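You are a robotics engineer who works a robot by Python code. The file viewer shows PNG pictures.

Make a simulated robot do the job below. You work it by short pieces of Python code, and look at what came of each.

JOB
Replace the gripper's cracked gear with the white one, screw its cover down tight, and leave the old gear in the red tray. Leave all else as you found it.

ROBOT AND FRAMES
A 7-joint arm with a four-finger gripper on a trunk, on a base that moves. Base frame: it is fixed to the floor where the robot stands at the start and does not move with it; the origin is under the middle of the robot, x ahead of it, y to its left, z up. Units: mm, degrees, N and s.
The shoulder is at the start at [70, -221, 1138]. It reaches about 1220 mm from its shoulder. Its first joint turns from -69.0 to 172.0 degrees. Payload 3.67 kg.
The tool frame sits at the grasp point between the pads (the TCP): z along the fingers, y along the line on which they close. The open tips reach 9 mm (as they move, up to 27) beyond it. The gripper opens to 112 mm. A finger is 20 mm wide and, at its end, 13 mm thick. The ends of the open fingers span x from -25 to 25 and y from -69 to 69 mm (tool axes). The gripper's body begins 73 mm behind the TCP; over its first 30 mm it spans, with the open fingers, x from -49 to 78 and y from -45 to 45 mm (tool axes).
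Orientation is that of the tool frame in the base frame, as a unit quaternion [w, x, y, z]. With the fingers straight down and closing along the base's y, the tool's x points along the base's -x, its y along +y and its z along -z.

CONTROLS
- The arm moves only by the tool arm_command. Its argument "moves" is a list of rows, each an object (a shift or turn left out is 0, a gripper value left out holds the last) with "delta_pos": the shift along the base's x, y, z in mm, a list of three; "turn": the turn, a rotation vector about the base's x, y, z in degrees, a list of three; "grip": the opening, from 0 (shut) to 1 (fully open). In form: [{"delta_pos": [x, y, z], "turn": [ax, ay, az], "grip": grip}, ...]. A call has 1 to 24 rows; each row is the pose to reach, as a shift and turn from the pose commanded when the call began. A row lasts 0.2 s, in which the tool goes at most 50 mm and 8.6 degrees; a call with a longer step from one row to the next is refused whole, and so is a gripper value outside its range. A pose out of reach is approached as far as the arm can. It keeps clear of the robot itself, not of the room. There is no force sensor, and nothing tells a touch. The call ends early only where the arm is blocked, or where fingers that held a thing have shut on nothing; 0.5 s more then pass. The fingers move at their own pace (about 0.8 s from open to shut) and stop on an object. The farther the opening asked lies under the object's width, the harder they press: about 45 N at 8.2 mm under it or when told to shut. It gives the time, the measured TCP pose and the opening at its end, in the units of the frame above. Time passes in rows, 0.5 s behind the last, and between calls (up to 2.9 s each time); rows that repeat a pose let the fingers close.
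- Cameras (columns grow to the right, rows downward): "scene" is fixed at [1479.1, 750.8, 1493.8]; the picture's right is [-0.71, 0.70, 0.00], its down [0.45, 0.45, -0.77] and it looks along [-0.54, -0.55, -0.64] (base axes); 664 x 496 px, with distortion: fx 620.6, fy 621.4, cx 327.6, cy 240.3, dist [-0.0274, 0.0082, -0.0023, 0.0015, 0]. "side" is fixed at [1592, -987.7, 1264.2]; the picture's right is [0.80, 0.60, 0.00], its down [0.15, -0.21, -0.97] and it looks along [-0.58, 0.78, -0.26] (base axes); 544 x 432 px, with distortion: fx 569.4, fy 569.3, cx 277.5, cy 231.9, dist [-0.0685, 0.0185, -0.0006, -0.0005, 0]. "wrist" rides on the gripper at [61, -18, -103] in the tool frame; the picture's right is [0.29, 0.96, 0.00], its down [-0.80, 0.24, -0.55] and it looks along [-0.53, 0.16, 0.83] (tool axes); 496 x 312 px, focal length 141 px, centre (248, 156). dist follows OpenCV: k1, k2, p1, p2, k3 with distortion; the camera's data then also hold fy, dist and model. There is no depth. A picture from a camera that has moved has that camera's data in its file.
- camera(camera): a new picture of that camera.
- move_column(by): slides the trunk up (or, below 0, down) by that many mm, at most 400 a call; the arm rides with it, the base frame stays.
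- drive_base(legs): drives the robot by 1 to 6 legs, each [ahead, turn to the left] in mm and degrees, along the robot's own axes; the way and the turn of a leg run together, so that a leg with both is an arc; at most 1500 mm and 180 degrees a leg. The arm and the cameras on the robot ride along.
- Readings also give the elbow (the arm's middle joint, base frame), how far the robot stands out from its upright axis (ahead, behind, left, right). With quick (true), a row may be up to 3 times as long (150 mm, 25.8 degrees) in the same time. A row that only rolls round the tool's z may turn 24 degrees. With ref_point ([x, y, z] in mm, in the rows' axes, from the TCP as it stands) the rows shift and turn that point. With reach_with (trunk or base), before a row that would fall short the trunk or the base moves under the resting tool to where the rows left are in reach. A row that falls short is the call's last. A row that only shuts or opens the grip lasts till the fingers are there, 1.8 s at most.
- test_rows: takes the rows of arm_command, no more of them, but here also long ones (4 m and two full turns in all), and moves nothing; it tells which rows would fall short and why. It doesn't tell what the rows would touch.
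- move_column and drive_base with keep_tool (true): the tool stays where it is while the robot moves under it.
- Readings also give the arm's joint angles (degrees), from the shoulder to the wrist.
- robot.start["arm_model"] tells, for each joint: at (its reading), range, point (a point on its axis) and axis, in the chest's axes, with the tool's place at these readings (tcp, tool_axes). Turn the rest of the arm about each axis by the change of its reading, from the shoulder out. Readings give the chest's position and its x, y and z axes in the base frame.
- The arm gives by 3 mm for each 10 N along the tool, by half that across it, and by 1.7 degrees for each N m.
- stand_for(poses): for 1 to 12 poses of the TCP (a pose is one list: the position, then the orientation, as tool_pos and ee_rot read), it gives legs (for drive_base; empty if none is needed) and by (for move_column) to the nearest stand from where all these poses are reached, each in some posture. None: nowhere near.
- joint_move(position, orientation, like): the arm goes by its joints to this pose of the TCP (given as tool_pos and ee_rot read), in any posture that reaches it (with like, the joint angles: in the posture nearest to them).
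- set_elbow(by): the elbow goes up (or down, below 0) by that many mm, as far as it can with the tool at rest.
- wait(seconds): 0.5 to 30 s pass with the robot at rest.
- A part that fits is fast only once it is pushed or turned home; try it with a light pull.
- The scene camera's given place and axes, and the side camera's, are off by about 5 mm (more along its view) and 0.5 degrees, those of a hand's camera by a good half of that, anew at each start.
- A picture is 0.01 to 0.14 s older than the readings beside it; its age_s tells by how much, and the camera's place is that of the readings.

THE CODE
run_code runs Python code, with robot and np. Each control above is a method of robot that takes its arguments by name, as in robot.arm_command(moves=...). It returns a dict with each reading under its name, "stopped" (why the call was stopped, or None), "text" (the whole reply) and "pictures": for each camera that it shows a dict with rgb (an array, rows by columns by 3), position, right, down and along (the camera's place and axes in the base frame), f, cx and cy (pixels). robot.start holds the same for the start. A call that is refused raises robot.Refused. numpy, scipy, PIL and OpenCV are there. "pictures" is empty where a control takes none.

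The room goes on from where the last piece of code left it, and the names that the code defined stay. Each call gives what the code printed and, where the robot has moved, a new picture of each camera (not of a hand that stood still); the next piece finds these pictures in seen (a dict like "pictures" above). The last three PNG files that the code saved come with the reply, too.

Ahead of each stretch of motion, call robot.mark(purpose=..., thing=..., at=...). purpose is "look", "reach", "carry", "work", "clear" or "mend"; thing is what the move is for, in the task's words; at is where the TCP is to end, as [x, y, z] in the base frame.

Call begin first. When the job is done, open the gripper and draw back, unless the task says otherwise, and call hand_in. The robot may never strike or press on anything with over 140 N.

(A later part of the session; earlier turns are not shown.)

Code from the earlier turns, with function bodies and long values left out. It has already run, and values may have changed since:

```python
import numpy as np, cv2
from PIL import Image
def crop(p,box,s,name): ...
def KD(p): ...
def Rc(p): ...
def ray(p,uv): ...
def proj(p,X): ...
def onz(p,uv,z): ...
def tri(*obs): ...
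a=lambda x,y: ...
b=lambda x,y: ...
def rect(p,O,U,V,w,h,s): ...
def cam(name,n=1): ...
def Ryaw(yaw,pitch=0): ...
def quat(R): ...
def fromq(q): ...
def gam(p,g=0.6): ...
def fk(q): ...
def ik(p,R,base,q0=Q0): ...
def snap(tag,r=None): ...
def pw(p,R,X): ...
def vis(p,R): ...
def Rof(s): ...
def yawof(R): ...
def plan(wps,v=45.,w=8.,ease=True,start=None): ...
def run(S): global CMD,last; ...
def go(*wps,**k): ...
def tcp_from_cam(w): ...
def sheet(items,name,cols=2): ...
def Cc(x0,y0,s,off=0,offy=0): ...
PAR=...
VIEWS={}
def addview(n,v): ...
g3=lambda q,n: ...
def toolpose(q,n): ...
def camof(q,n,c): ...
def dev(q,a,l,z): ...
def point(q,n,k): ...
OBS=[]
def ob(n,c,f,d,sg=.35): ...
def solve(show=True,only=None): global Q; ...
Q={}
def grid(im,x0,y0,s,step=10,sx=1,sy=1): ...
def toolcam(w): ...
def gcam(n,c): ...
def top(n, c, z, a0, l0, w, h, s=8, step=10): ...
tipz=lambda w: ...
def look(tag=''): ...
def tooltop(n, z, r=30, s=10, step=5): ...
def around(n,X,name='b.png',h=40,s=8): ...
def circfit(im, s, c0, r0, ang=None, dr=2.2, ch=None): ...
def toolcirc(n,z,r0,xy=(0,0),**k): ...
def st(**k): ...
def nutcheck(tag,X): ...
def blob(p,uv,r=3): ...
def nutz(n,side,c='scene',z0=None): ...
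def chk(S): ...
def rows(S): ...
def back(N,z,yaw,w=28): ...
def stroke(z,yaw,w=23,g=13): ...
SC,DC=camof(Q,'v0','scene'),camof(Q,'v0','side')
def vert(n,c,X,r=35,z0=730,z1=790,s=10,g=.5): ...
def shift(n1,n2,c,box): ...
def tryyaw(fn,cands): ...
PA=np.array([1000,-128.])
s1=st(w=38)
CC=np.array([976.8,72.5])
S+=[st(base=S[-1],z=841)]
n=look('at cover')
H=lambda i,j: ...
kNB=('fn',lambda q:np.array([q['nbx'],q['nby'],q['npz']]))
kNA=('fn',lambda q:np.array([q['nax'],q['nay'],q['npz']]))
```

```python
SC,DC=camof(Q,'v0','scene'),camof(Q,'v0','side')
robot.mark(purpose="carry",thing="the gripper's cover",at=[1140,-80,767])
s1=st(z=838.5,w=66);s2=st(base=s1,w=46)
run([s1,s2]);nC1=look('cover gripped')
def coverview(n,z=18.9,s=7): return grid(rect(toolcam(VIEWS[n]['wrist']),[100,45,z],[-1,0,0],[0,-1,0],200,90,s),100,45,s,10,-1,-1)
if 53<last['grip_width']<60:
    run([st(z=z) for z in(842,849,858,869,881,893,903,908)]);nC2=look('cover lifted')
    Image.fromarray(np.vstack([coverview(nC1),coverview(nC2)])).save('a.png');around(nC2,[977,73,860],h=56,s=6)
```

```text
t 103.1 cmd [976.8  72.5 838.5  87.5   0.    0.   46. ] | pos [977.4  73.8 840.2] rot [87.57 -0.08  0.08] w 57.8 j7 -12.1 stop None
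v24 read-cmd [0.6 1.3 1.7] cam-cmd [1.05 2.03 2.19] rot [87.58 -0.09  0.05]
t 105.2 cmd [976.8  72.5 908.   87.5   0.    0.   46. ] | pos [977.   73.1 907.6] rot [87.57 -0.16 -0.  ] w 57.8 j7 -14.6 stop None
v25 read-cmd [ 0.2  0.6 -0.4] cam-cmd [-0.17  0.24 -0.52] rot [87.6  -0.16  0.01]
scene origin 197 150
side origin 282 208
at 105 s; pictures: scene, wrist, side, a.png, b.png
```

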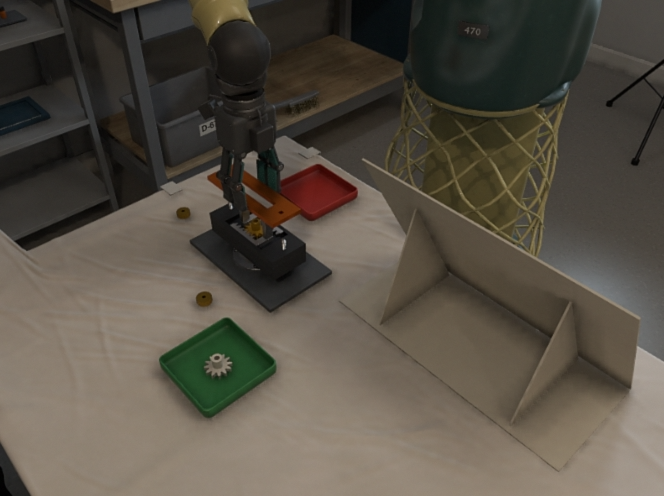

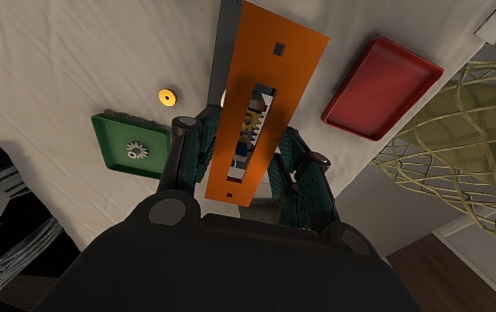

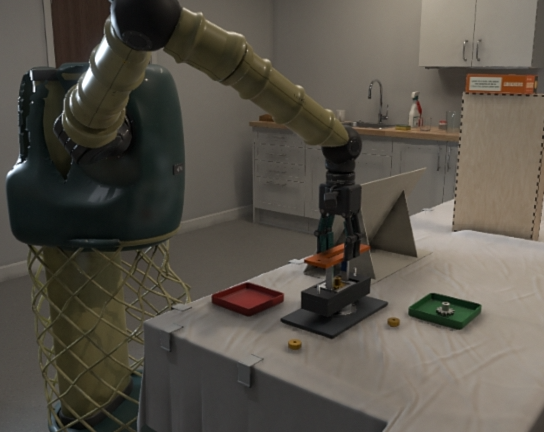

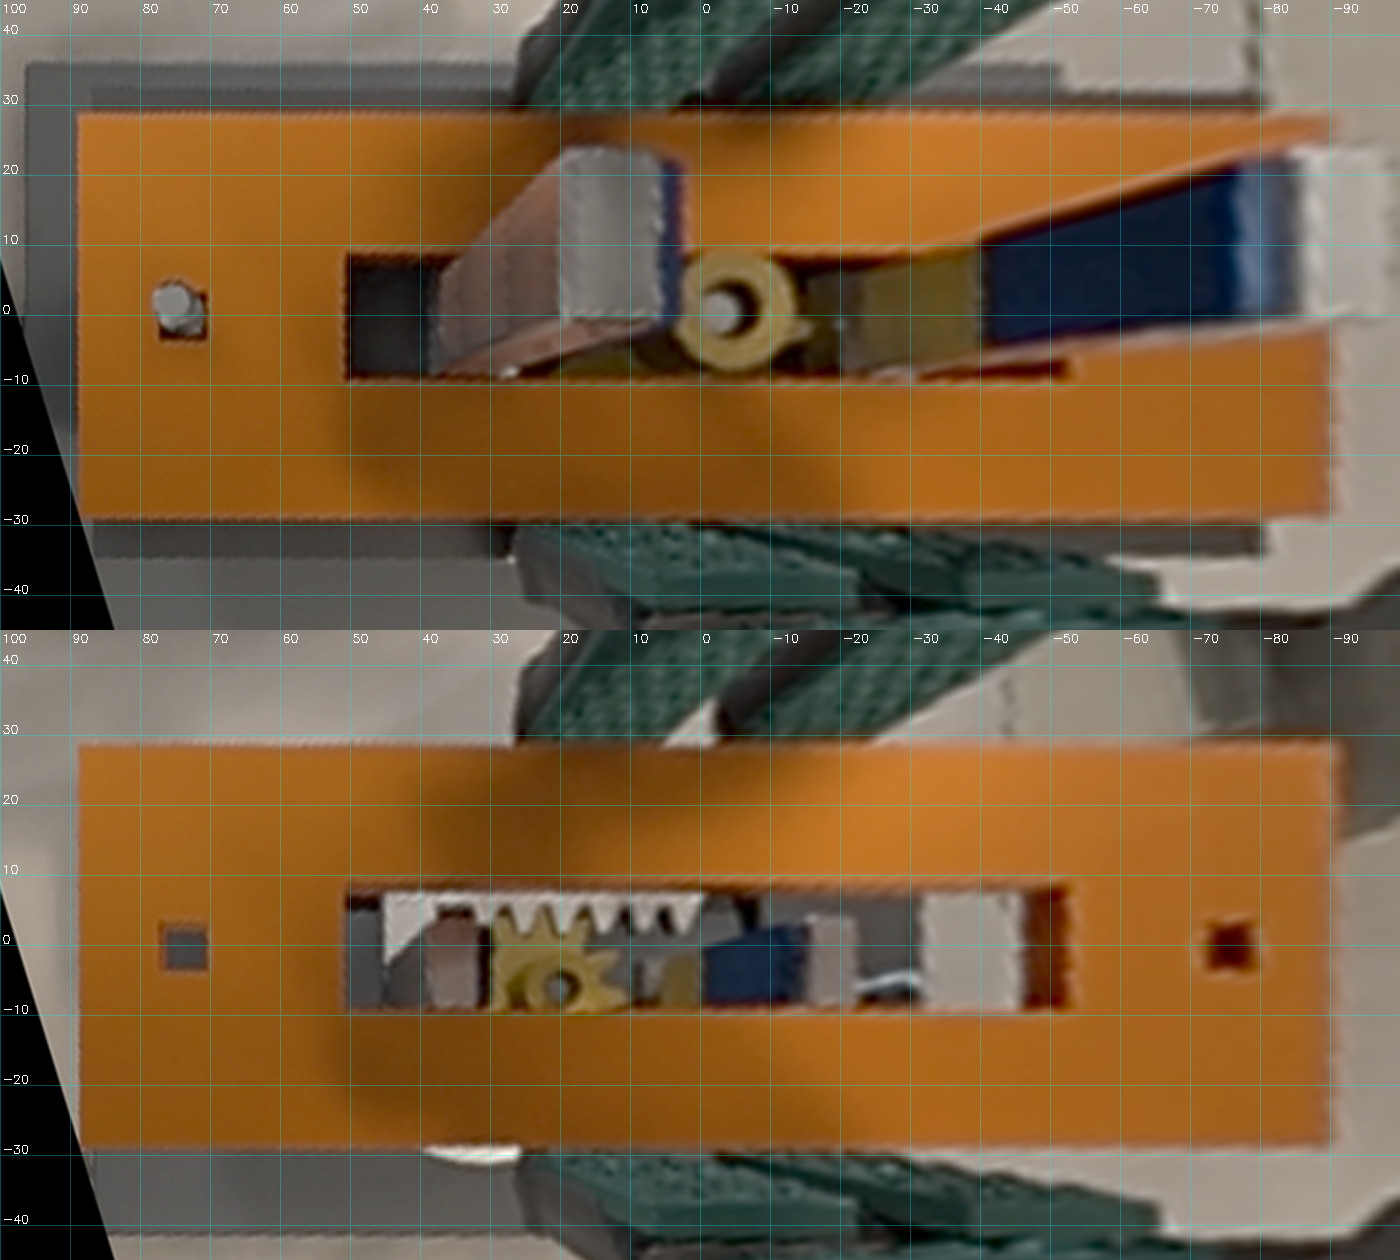

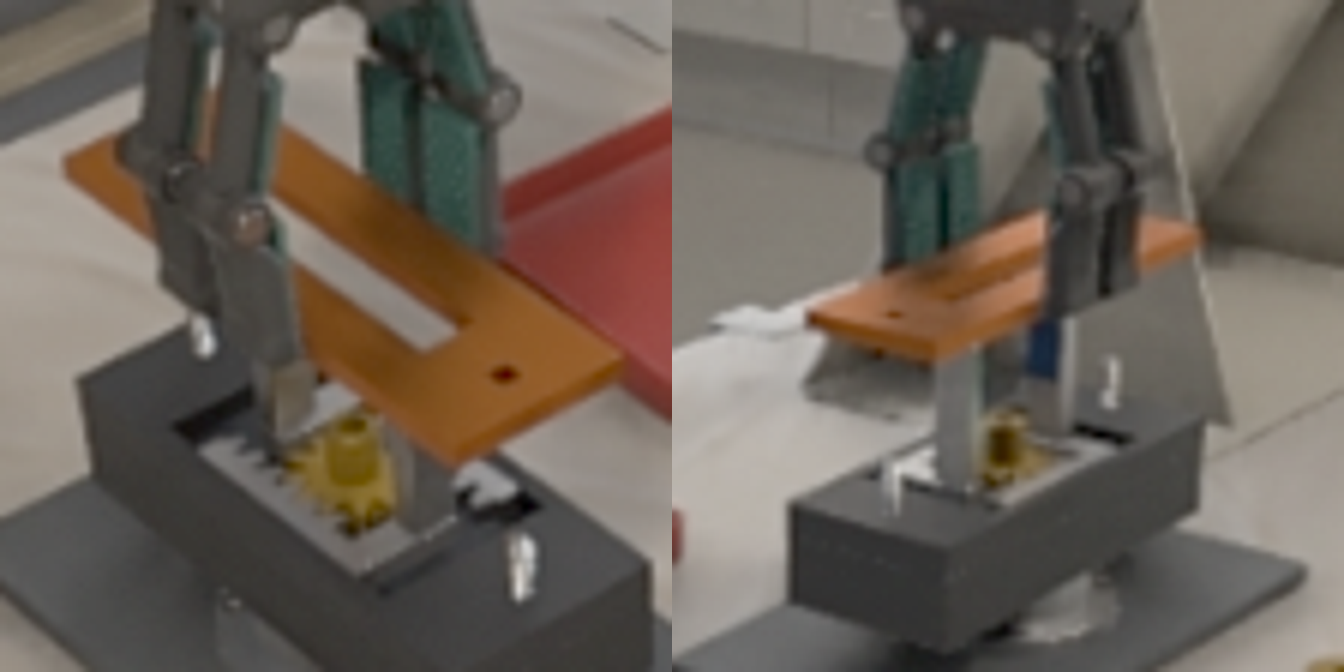

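```python
PC=np.array([1135,-75.])
S=plan([st(x=1070,y=-15,z=906),st(x=PC[0]-4,y=PC[1]+4,z=840),st(x=PC[0],y=PC[1],z=776)],v=35)
S+=[st(base=S[-1],z=769.5),st(base=S[-1],z=764.5)]
assert chk(S);run(S);n=look('cover down');Image.fromarray(coverview(n)).save('a.png');around(n,[*PC,760],h=56,s=6)
sheet([(VIEWS[n]['scene'],(222,190,292,255),12)],'c.png')
```

```text
t 107.8 cmd [1135.   -75.   764.5   87.5    0.     0.    46. ] | pos [1133.8  -74.8  766.1] rot [87.57 -0.08  0.08] w 57.8 j7 -38.1 stop None
v26 read-cmd [-1.2  0.2  1.6] cam-cmd [0.08 1.7  0.46] rot [87.6  -0.05  0.07]
scene origin 80 197
side origin 311 292
at 108 s; pictures: scene, wrist, side, a.png, b.png, c.png
```

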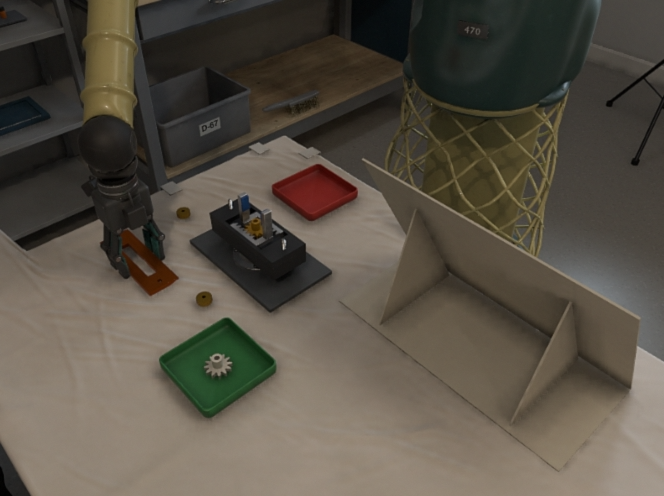

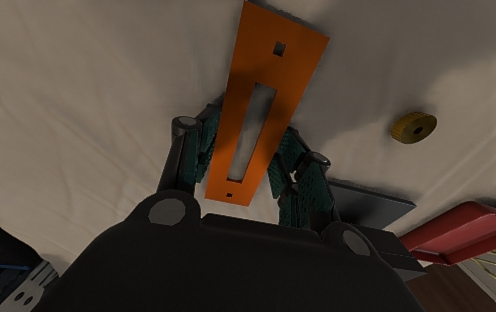

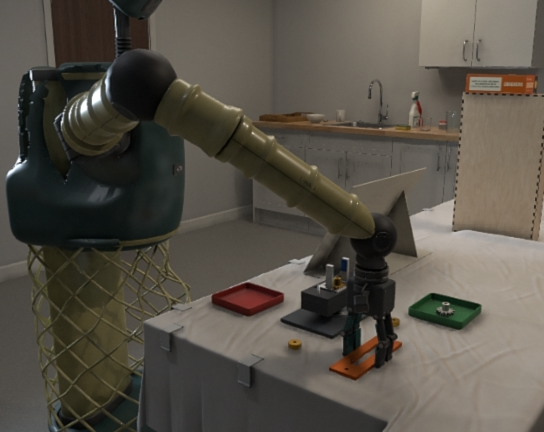

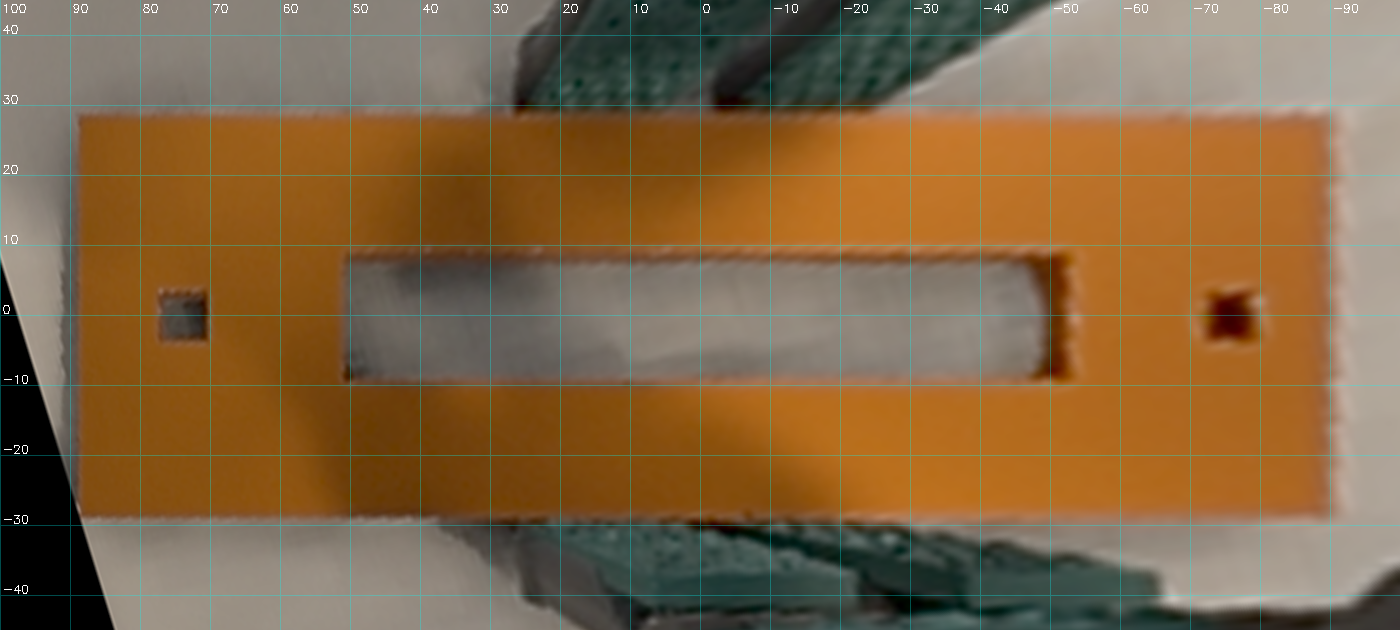

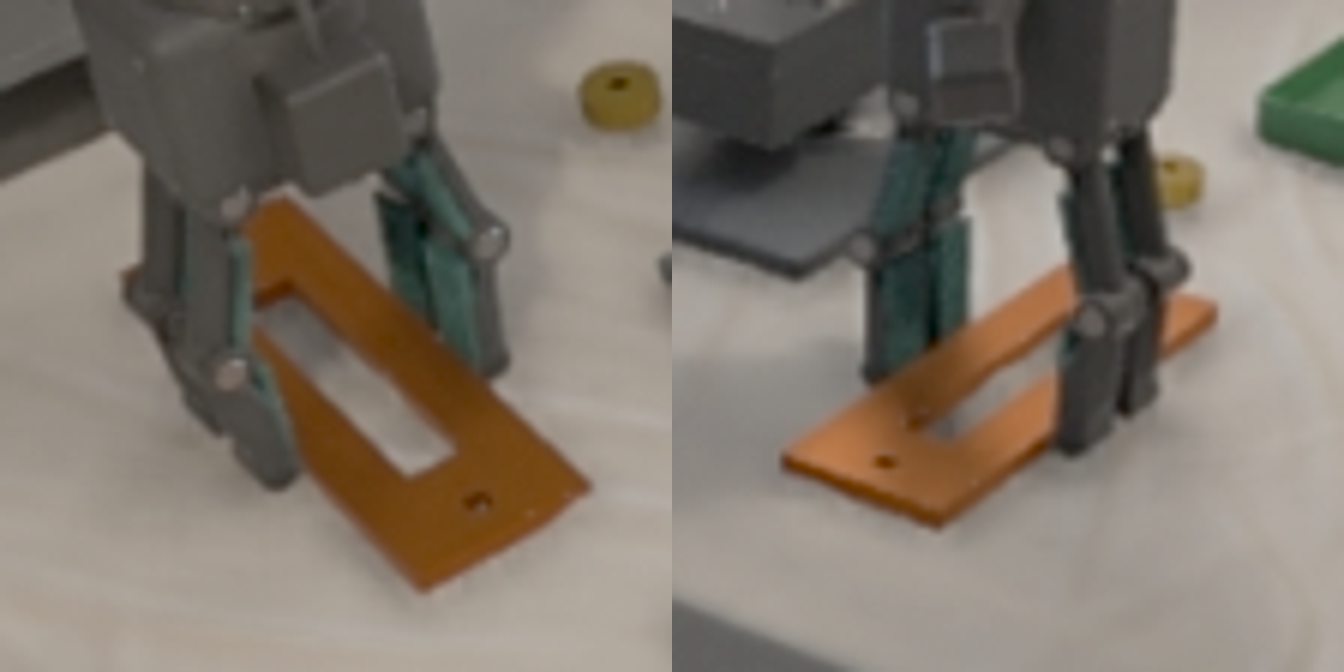

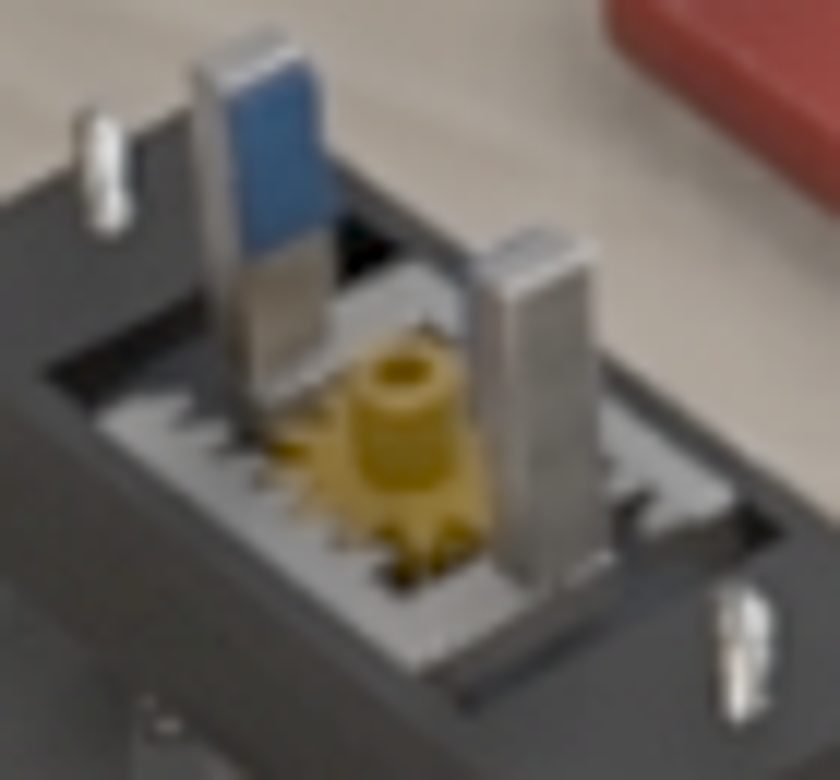

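```python
robot.mark(purpose="clear",thing="the gripper's cover",at=[1135,-75,800])
s1=st(w=72)
run([s1,st(base=s1,z=777),st(base=s1,z=800)])
nPC=look('left cover')
S=plan([st(x=1110,y=-55,z=875),st(x=1030,y=25,z=912),st(x=CC[0],y=CC[1],z=900,w=64)],v=35,ease=True)
assert chk(S)
robot.mark(purpose="reach",thing="the cracked gear",at=[977,73,843])
run(S);n=nG0=look('over gear');addview(n,VIEWS[n])
crop(gam(VIEWS[n]['wrist']),(170,20,330,200),6,'a.png')
Image.fromarray(np.vstack([top(n,'wrist',812,-40,-95,190,80,8),top('v26','scene',812,-40,-95,190,80,8)])).save('b.png')
Image.fromarray(coverview(nPC,54.3)).save('c.png')
```

```text
t 109.2 cmd [1135.   -75.   800.    87.5    0.     0.    72. ] | pos [1133.6  -72.9  799.3] rot [87.57 -0.08  0.08] w 71.7 j7 -38.3 stop None
v27 read-cmd [-1.4  2.1 -0.7] cam-cmd [-0.15  2.53 -0.16] rot [87.65 -0.05  0.06]
t 111.5 cmd [976.8  72.5 900.   87.5   0.    0.   64. ] | pos [973.3  72.7 901.1] rot [87.49 -0.24  0.08] w 63.8 j7 -13.5 stop None
v28 read-cmd [-3.5  0.2  1.1] cam-cmd [-2.93  0.81 -0.1 ] rot [87.54 -0.23  0.07]
at 111 s; pictures: scene, wrist, side, a.png, b.png, c.png
```

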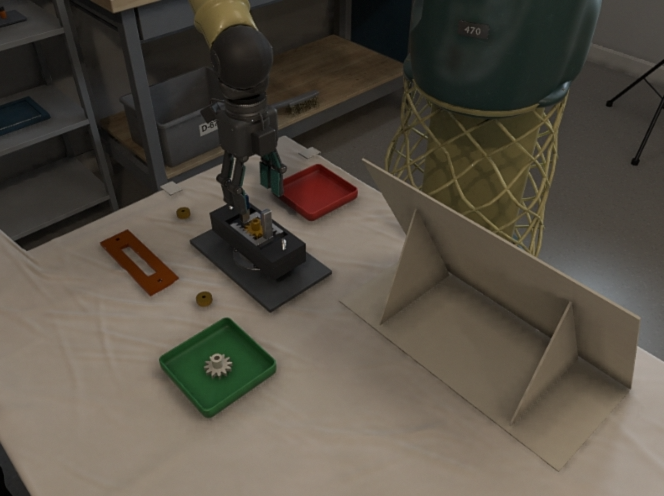

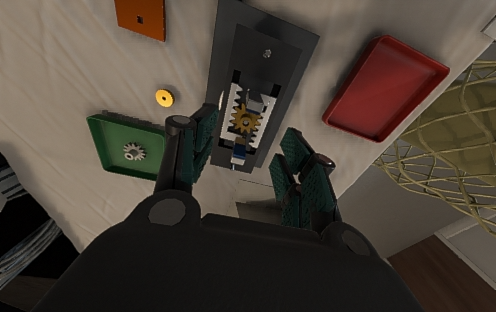

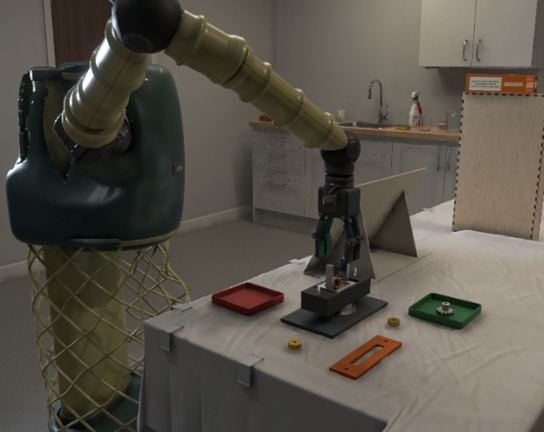

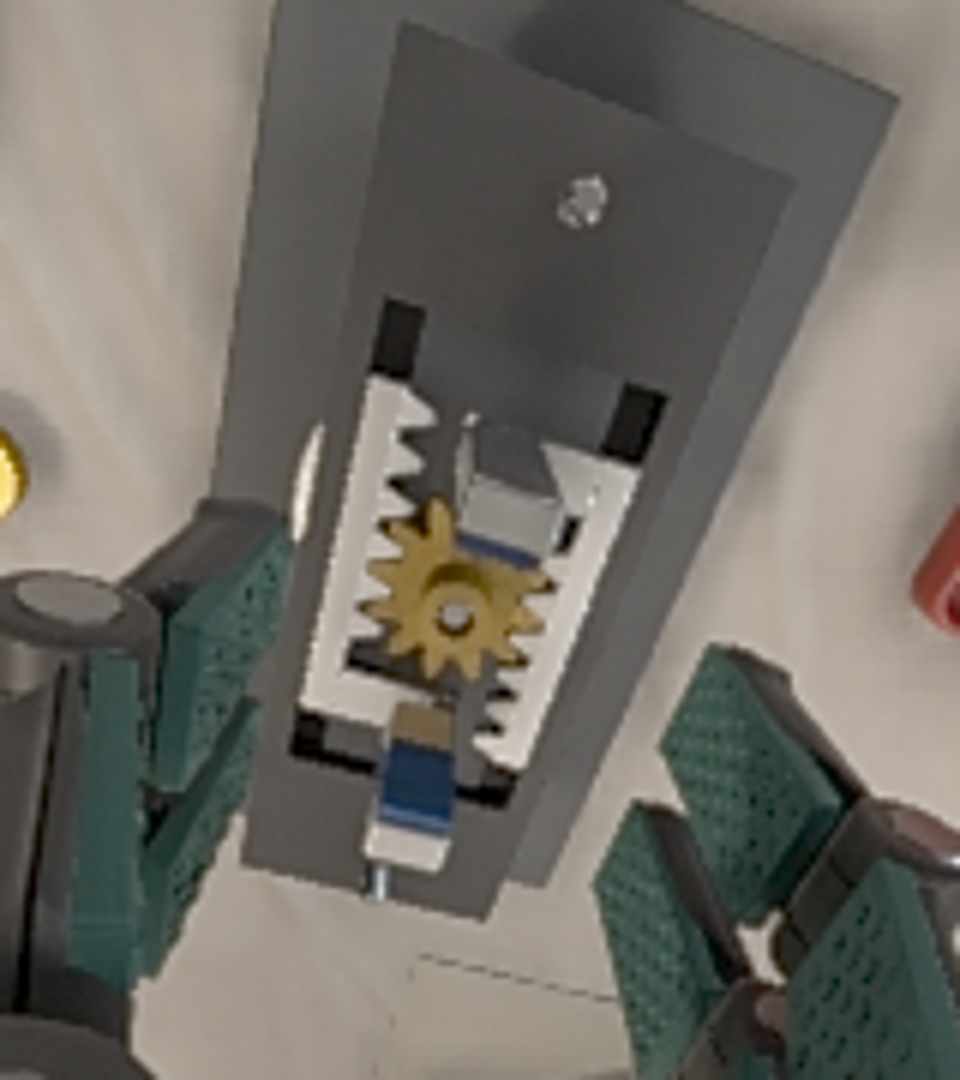

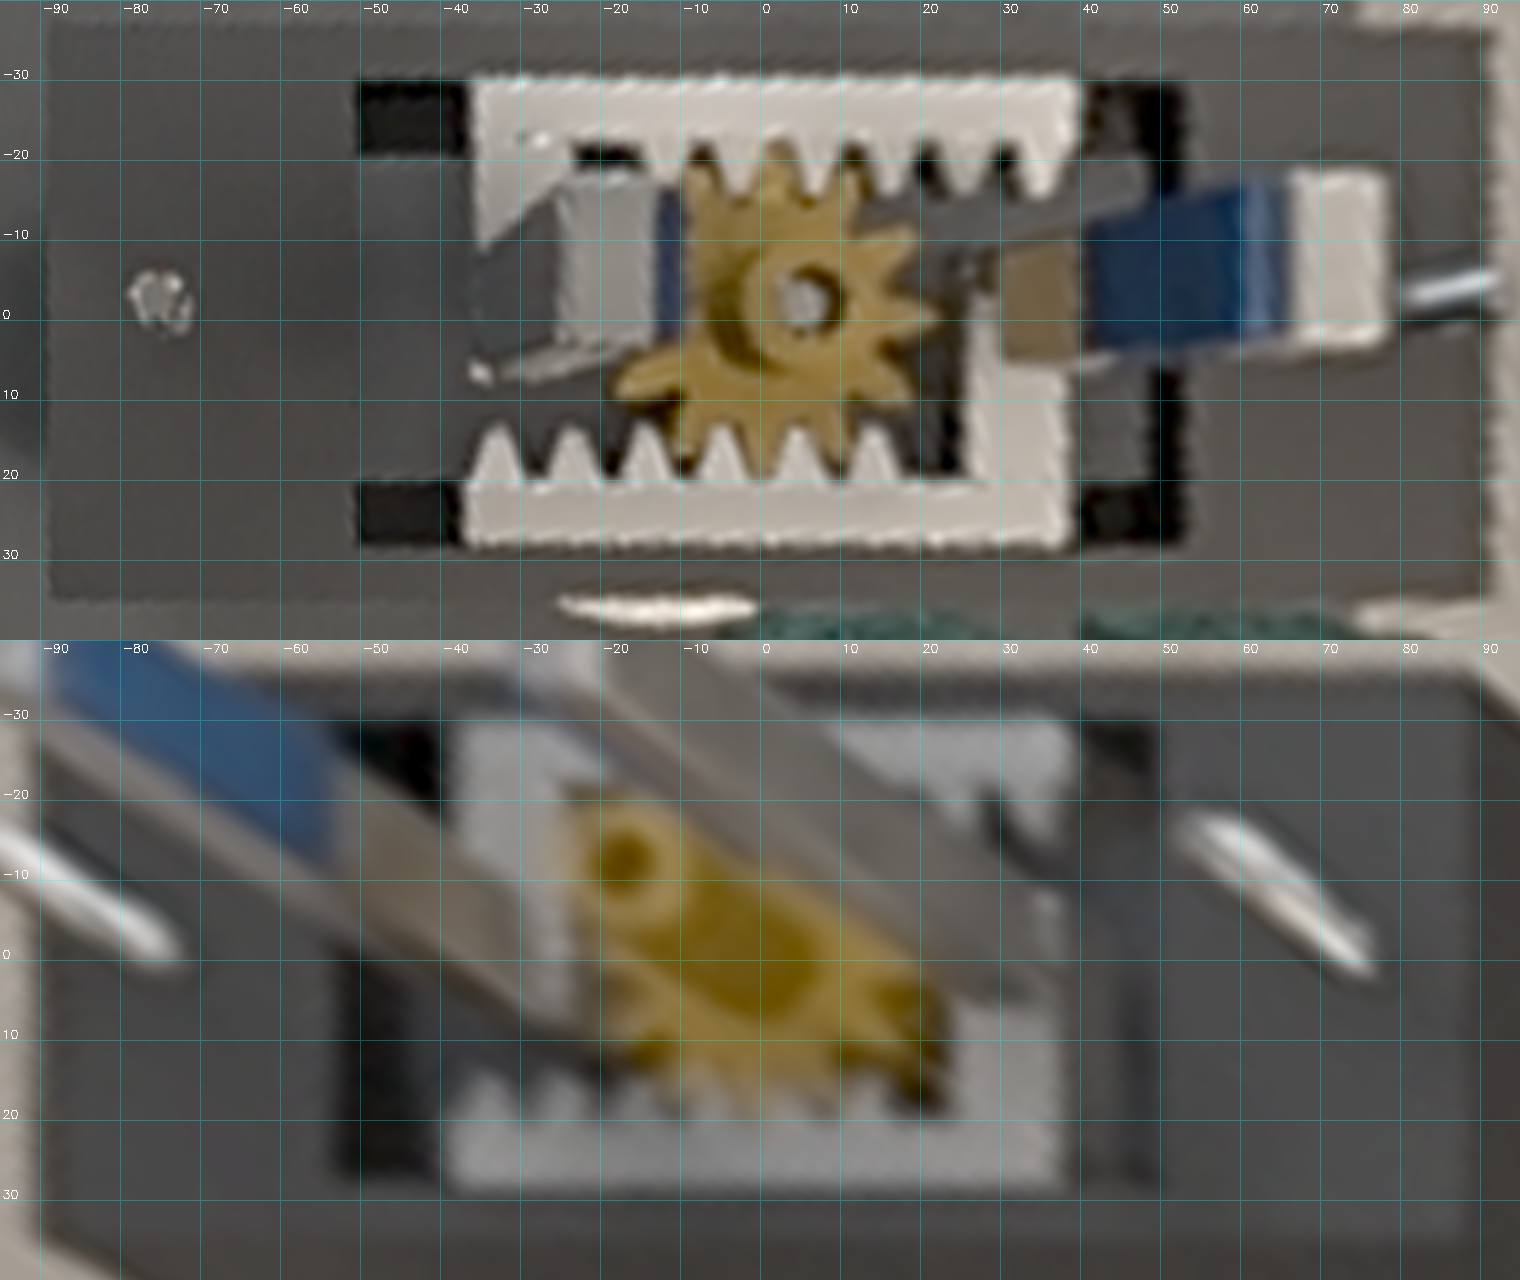

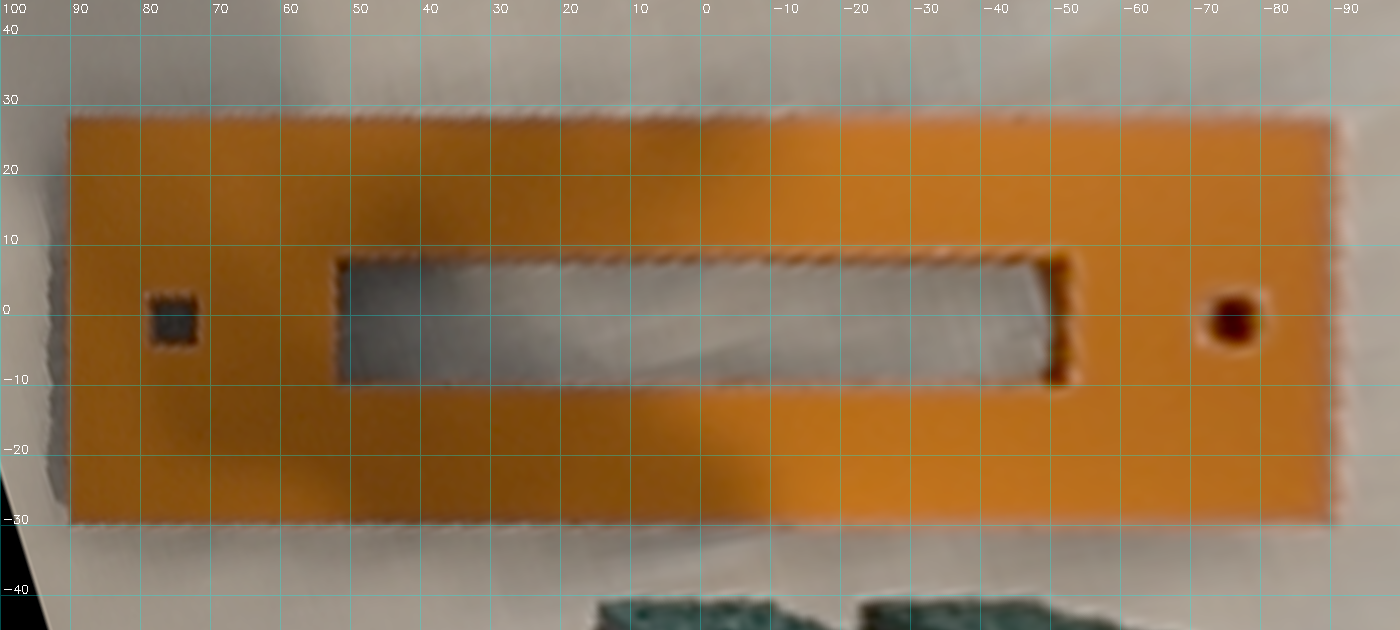

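```python
ob(n,'wrist',Cc(170,20,6),{H(1,-1):(403,19),H(-1,-1):(797,181),H(1,1):(240,862),H(-1,1):(485,921),('plate',-1,-1):(901,99),('plate',-1,1):(543,887),('hub',):(456,617),('jaw',-1):(513,517),('jaw',1):(406,848)})
solve();SC,DC=camof(Q,'v0','scene'),camof(Q,'v0','side')
print(toolpose(Q,n)[0],dev(Q,0,0,0))
from scipy.optimize import minimize
def gearmask(X,Y,x,y,ph,ro=21.,bl=.6):
    r=np.hypot(X-x,Y-y);t=(np.arctan2(Y-y,X-x)-np.radians(ph)+np.pi/12)%(np.pi/6)-np.pi/12;k=ro/21
    hw=np.interp(r/k,[14.2,17,18,21],[2.3,2.35,2.15,.8])*k
    d=np.minimum(r-14.25*k,np.maximum(np.abs(t)*r-hw,r-ro));return 1/(1+np.exp(np.clip(d/bl*1.7,-30,30)))
def gearfit(cm,C,feat,valid=None,ro=21.,name=None,bl=.6,fitr=True):
    s=6;C=np.array(C,float);im=rect(cm,C+[-28,-28,0],[1,0,0],[0,1,0],56,56,s);X,Y=np.meshgrid(np.arange(56*s)/s-28,np.arange(56*s)/s-28)
    F=feat(im.astype(float));r=np.hypot(X,Y);m=(r>12)&(r<24)
    if valid is not None: m&=valid(X,Y,im.astype(float))
    x_,y_,f_=X[m],Y[m],F[m]
    cost=lambda v:-np.corrcoef(gearmask(x_,y_,v[0],v[1],v[2],v[3] if fitr else ro,bl),f_)[0,1]
    p0=min(range(0,30,2),key=lambda p:cost([0,0,p,ro]));v0_=np.array([0,0,p0,ro])
    o=minimize(cost,v0_,method='Nelder-Mead',options=dict(initial_simplex=np.vstack([v0_,v0_+np.diag([1,1,2,.5])]),xatol=.01))
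    if name:
        e=np.abs(gearmask(X,Y,*o.x[:3],o.x[3] if fitr else ro,bl)-.5)<.06;im=im.copy();im[~m]=im[~m]*.7;im[e]=(255,0,255);Image.fromarray(im[::-1]).resize((672,672)).save(name)
    return np.array([C[0]+o.x[0],C[1]+o.x[1],o.x[2]%30,o.x[3],-o.fun])
yel=lambda im:np.clip(im[...,0]-im[...,2],0,70)
print('old',gearfit(gcam(n,'wrist'),dev(Q,0,0,812),yel,lambda X,Y,im:~((Y<-8)&(X<5)),name='a.png'))
wh=lambda im:im[...,0]
for vn,c in(('v0','scene'),('v28','scene'),('v3','wrist'),('v4','wrist'),('v23','wrist'),('v28','wrist')):
    cm=gcam(vn,c);C=np.array([Q['wx'],Q['wy'],751.]);hp=onz(cm,proj(cm,[Q['wx'],Q['wy'],Q['wz']]),751)-C
    print(vn,c,gearfit(cm,C,wh,lambda X,Y,im:(np.hypot(X-hp[0],Y-hp[1])>10)&(np.hypot(X-hp[0]/2,Y-hp[1]/2)>10),name={'v4':'b.png','v0':'c.png'}.get(vn),bl=.9))
```

```text
x0=976.45±0.25, y0=73.73±0.26, psi=-2.42±0.09, zp=749.05±0.65, zc=820.35±0.56, zn=836.61±0.65, zh=828.10±0.64, zj=866.91±0.56, pa=68.66±0.20, pl=118.76±0.25, ca=29.07±0.14, cl=89.66±0.21, nl=75.10±0.30, jl=32.66±0.21, sa=8.87±0.14, sl=51.38±0.19, wx=1179.92±0.67, wy=220.24±0.80, wz=767.25±0.88, kx=25.12±0.20, ky=13.02±0.18, kz=47.87±0.29, t112=8.57±0.42, t47=25.64±0.44, fo=24.53±0.13, fi=5.48±0.14, scenep0=-1.16±2.50, scener0=0.33±0.12, scenep1=-1.14±2.13, scener1=-0.29±0.13, scenep2=-5.06±2.50, scener2=-0.25±0.13, sidep0=0.47±3.51, sider0=-0.06±0.12, sidep1=4.04±2.28, sider1=-0.27±0.15, sidep2=-0.95±3.44, sider2=0.04±0.16, wristp0=-0.25±0.24, wristr0=-0.20±0.07, wristp1=-0.07±0.20, wristr1=-0.08±0.08, wristp2=4.46±0.46, wristr2=-0.38±0.08, v0p0=0.16±0.49, v0p1=0.25±0.49, v0p2=0.14±0.47, v1p0=-0.50±0.34, v1p1=0.44±0.35, v1p2=-0.22±0.37, v3p0=-0.24±0.30, v3p1=-0.20±0.36, v3p2=0.88±0.37, v4p0=0.21±0.30, v4p1=0.78±0.38, v4p2=-0.44±0.38, t40=26.28±0.39, v23p0=-0.32±0.27, v23p1=-1.08±0.30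, v23p2=0.05±0.32, ha=35.89±0.18, hl=89.41±0.26, zt=812.13±0.72, t70=22.52±0.42, nbx=1111.19±0.47, nby=92.99±0.51, nax=999.36±0.67, nay=-126.54±0.79, npz=754.30±0.66, v28p0=0.84±0.30, v28p1=-0.40±0.32, v28p2=-0.16±0.37
rms 0.8995557297485193
('v0', 'scene', ('jaw', -1)) [ 2.52 -0.04]
('v1', 'wrist', ('cov', 1, -1)) [ 2.73 -1.05]
('v3', 'scene', ('to', 1, -1)) [-2.41 -1.31]
('v4', 'wrist', ('to', 1, 1)) [-2.33 -0.4 ]
('v4', 'wrist', ('to', 1, -1)) [2.63 0.37]
('v23', 'wrist', ('kn', 1, -1)) [-0.51  2.34]
[974.43  72.6  900.34] [976.45  73.73   0.  ]
old [976.57  74.08  24.98  22.24   0.88]
v0 scene [1179.68  220.38   27.29   21.33    0.94]
v28 scene [1179.72  220.42   27.37   21.34    0.93]
v3 wrist [1179.36  221.39   27.89   21.29    0.93]
v4 wrist [1179.11  221.68   27.92   21.26    0.94]
v23 wrist [1180.21  221.12   27.64   21.53    0.86]
v28 wrist [1180.06  221.78   27.63   21.47    0.87]
at 111 s; pictures: a.png, c.png, b.png
```

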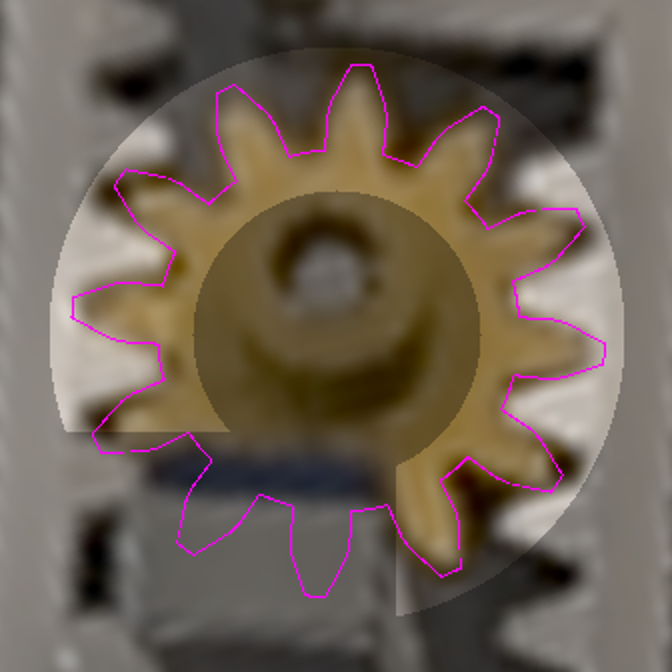

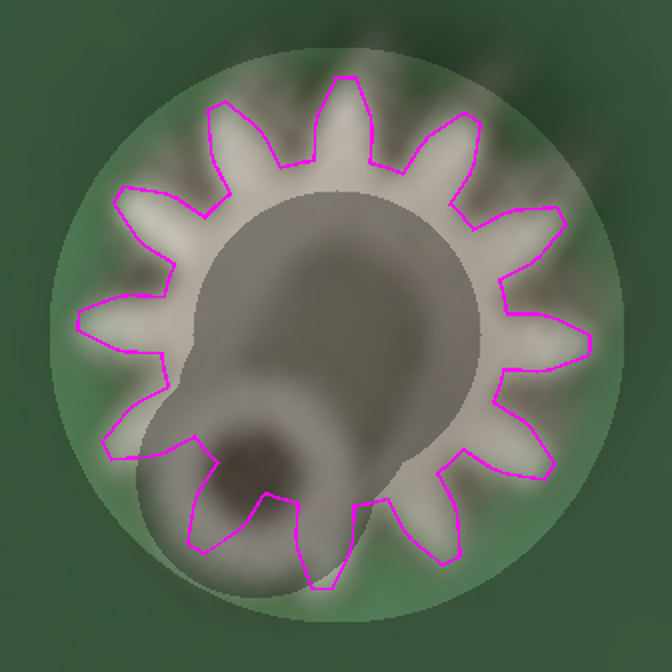

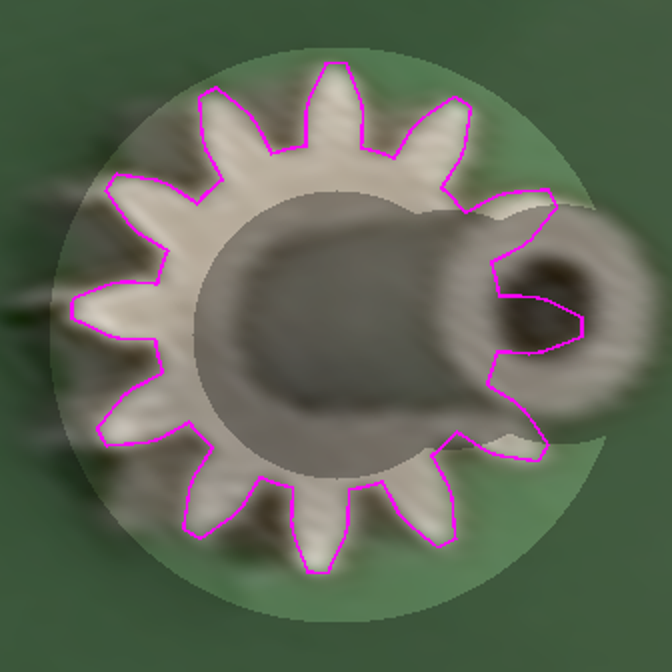

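```python
go([977.6,73.2,880,87.5,0,0,36],[977.6,73.2,842.5,87.5,0,0,30],v=18)
n=nG1=look('at gear');addview(n,VIEWS[n])
zt=VIEWS[n]['pm'][2]-Q['zh'];print(zt,toolcirc(n,zt,7.8,ch=(1,1,0)),toolcirc(n,zt,4,ch=(-1,-1,1),dr=1.5))
Image.fromarray(tooltop(n,zt,45,9)).save('a.png');around(n,[977,73,830]);crop(gam(VIEWS[n]['wrist']),(120,0,360,230),5,'c.png')
```

```text
t 112.7 cmd [977.6  73.2 842.5  87.5   0.    0.   30. ] | pos [974.7  75.  843.1] rot [87.41  0.   -0.  ] w 31.8 j7 -11.9 stop None
v29 read-cmd [-2.9  1.8  0.6] cam-cmd [-1.    2.5  -0.38] rot [87.46 -0.01 -0.04]
14.505537217626397 [ 0.84 -0.76  8.14  0.12] [ 1.85 -1.11  4.25  0.22]
scene origin 214 180
side origin 297 237
at 113 s; pictures: scene, wrist, side, a.png, b.png, c.png
```

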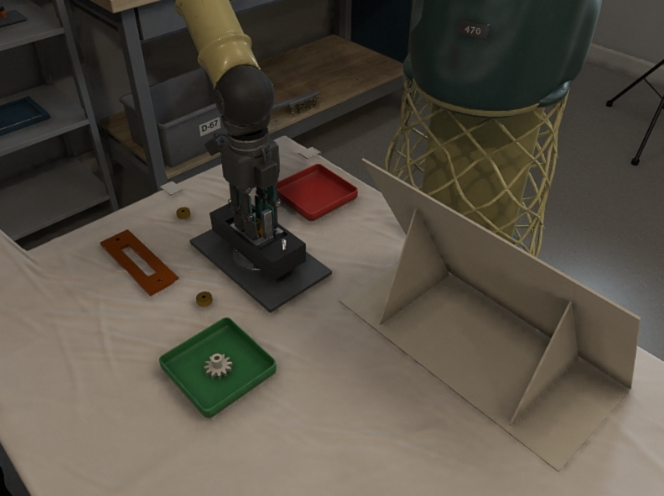

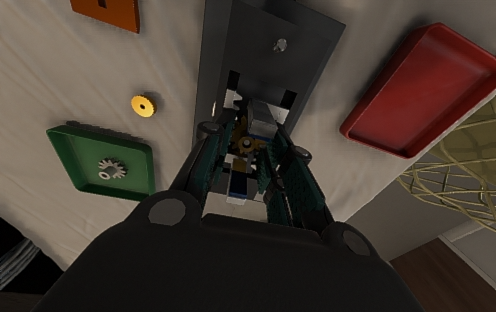

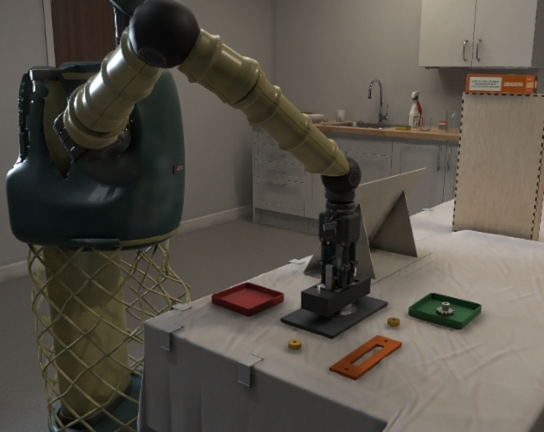

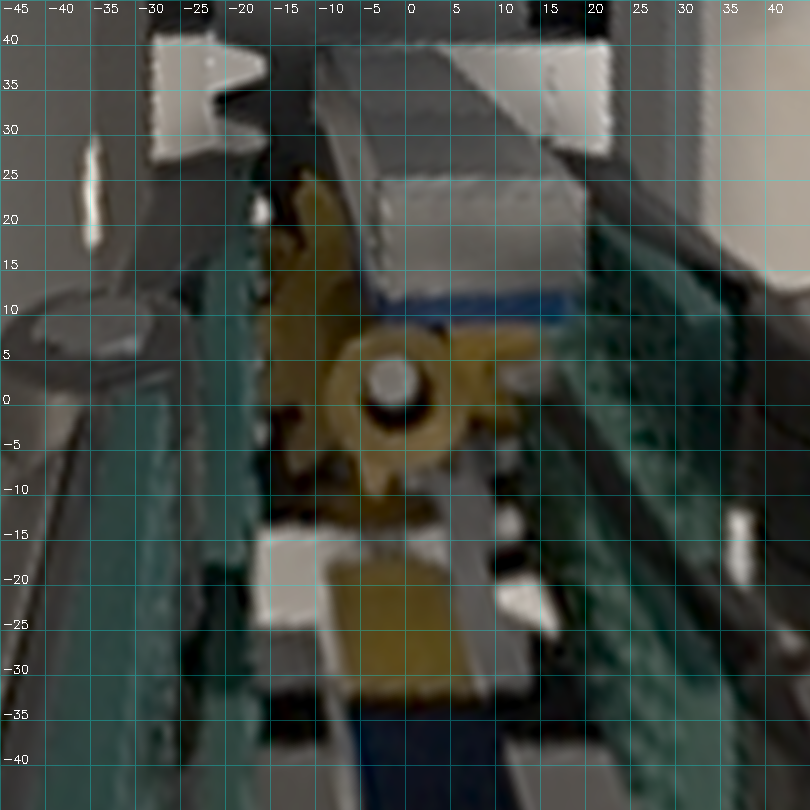

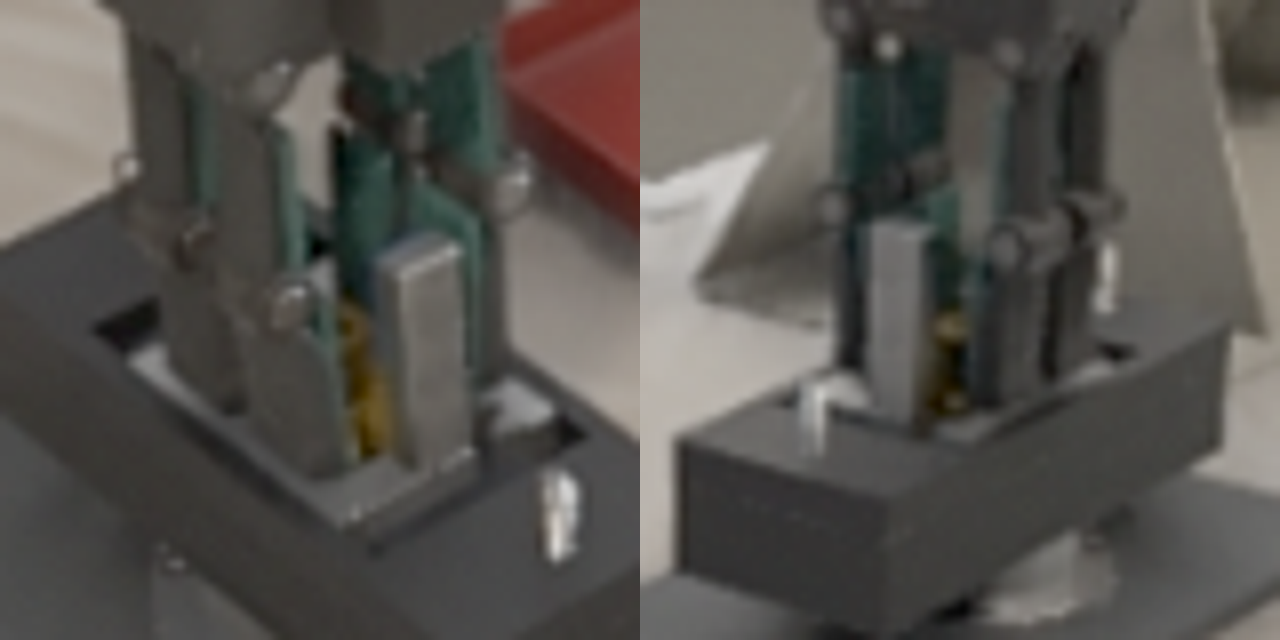

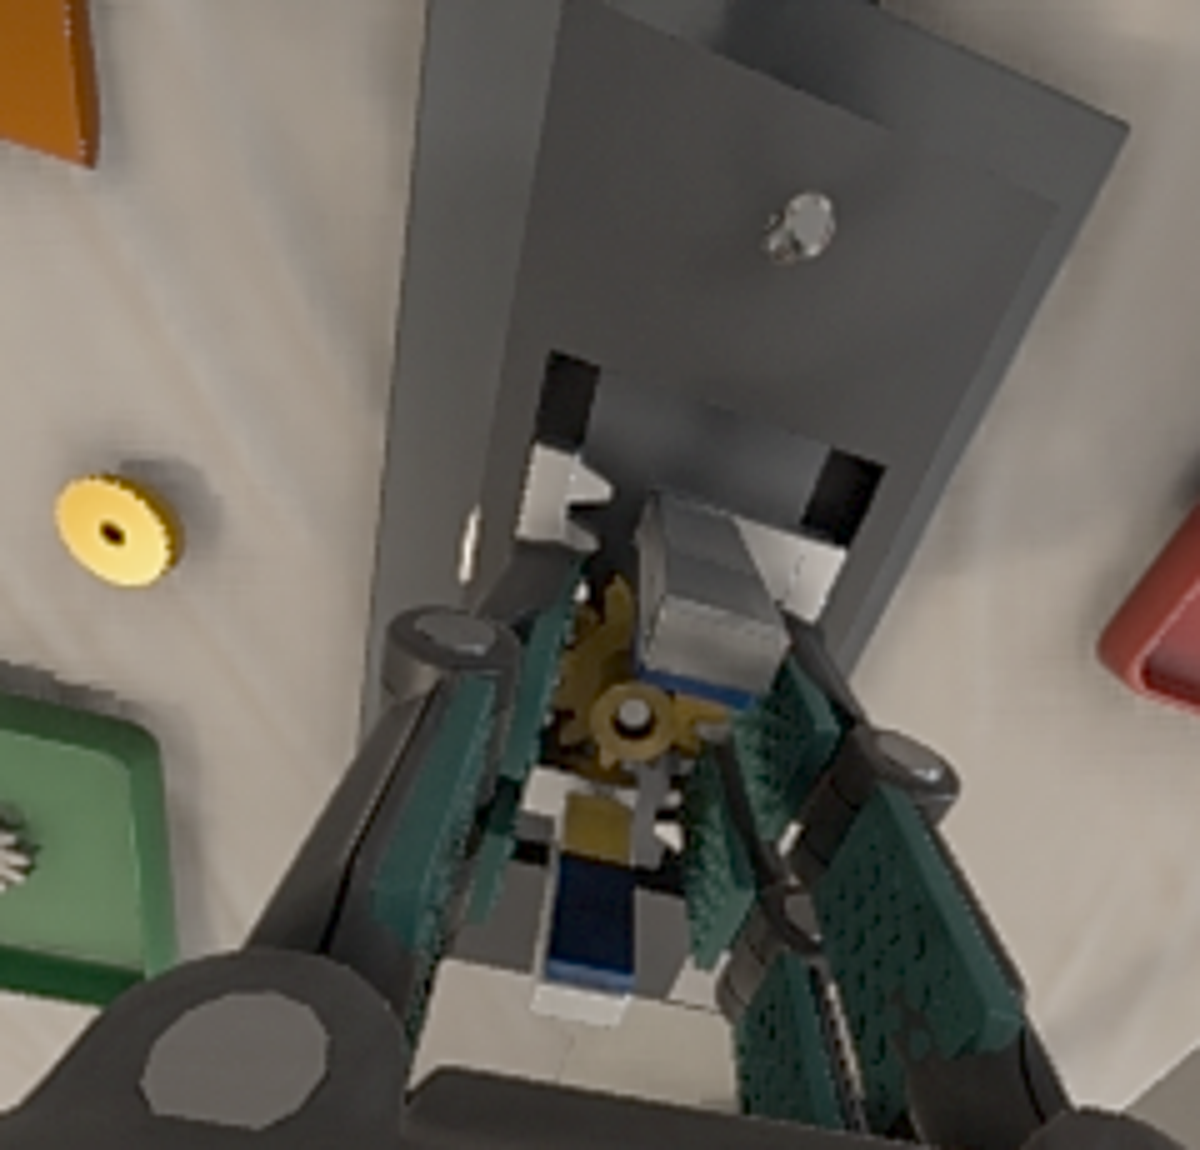

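```python
GC=np.array([978.1,72.1])
robot.mark(purpose="carry",thing="the cracked gear",at=[765,2,784])
s1=st(x=GC[0],y=GC[1],w=24);s2=st(base=s1,w=2)
run([s1,s2]);n=nG2=look('gear gripped');print(toolcirc(n,14.5,4,ch=(-1,-1,1),dr=1.5))
A=tooltop(n,14.5,40,8)
if 7<last['grip_width']<17:
    run([st(z=z) for z in(845,850,857,866,878,892,906,918,924)]);n=nG3=look('gear lifted')
    Image.fromarray(np.hstack([A,tooltop(n,14.5,40,8)])).save('a.png');around(n,[977,73,850],h=45,s=7)
```

```text
t 113.4 cmd [978.1  72.1 842.5  87.5   0.    0.    2. ] | pos [976.7  74.7 842.2] rot [87.41  0.   -0.  ] w 11.1 j7 -12.1 stop None
v30 read-cmd [-1.4  2.6 -0.3] cam-cmd [-0.59  2.8   0.56] rot [87.45 -0.01  0.08]
[-1.42 -1.46  4.19  0.34]
t 115.7 cmd [978.1  72.1 924.   87.5   0.    0.    2. ] | pos [976.4  72.2 922.9] rot [87.41  0.   -0.  ] w 11.1 j7 -14.9 stop None
v31 read-cmd [-1.7  0.1 -1.1] cam-cmd [-1.44  0.84 -0.73] rot [87.49 -0.02  0.04]
scene origin 208 165
side origin 293 223
at 116 s; pictures: scene, wrist, side, a.png, b.png
```

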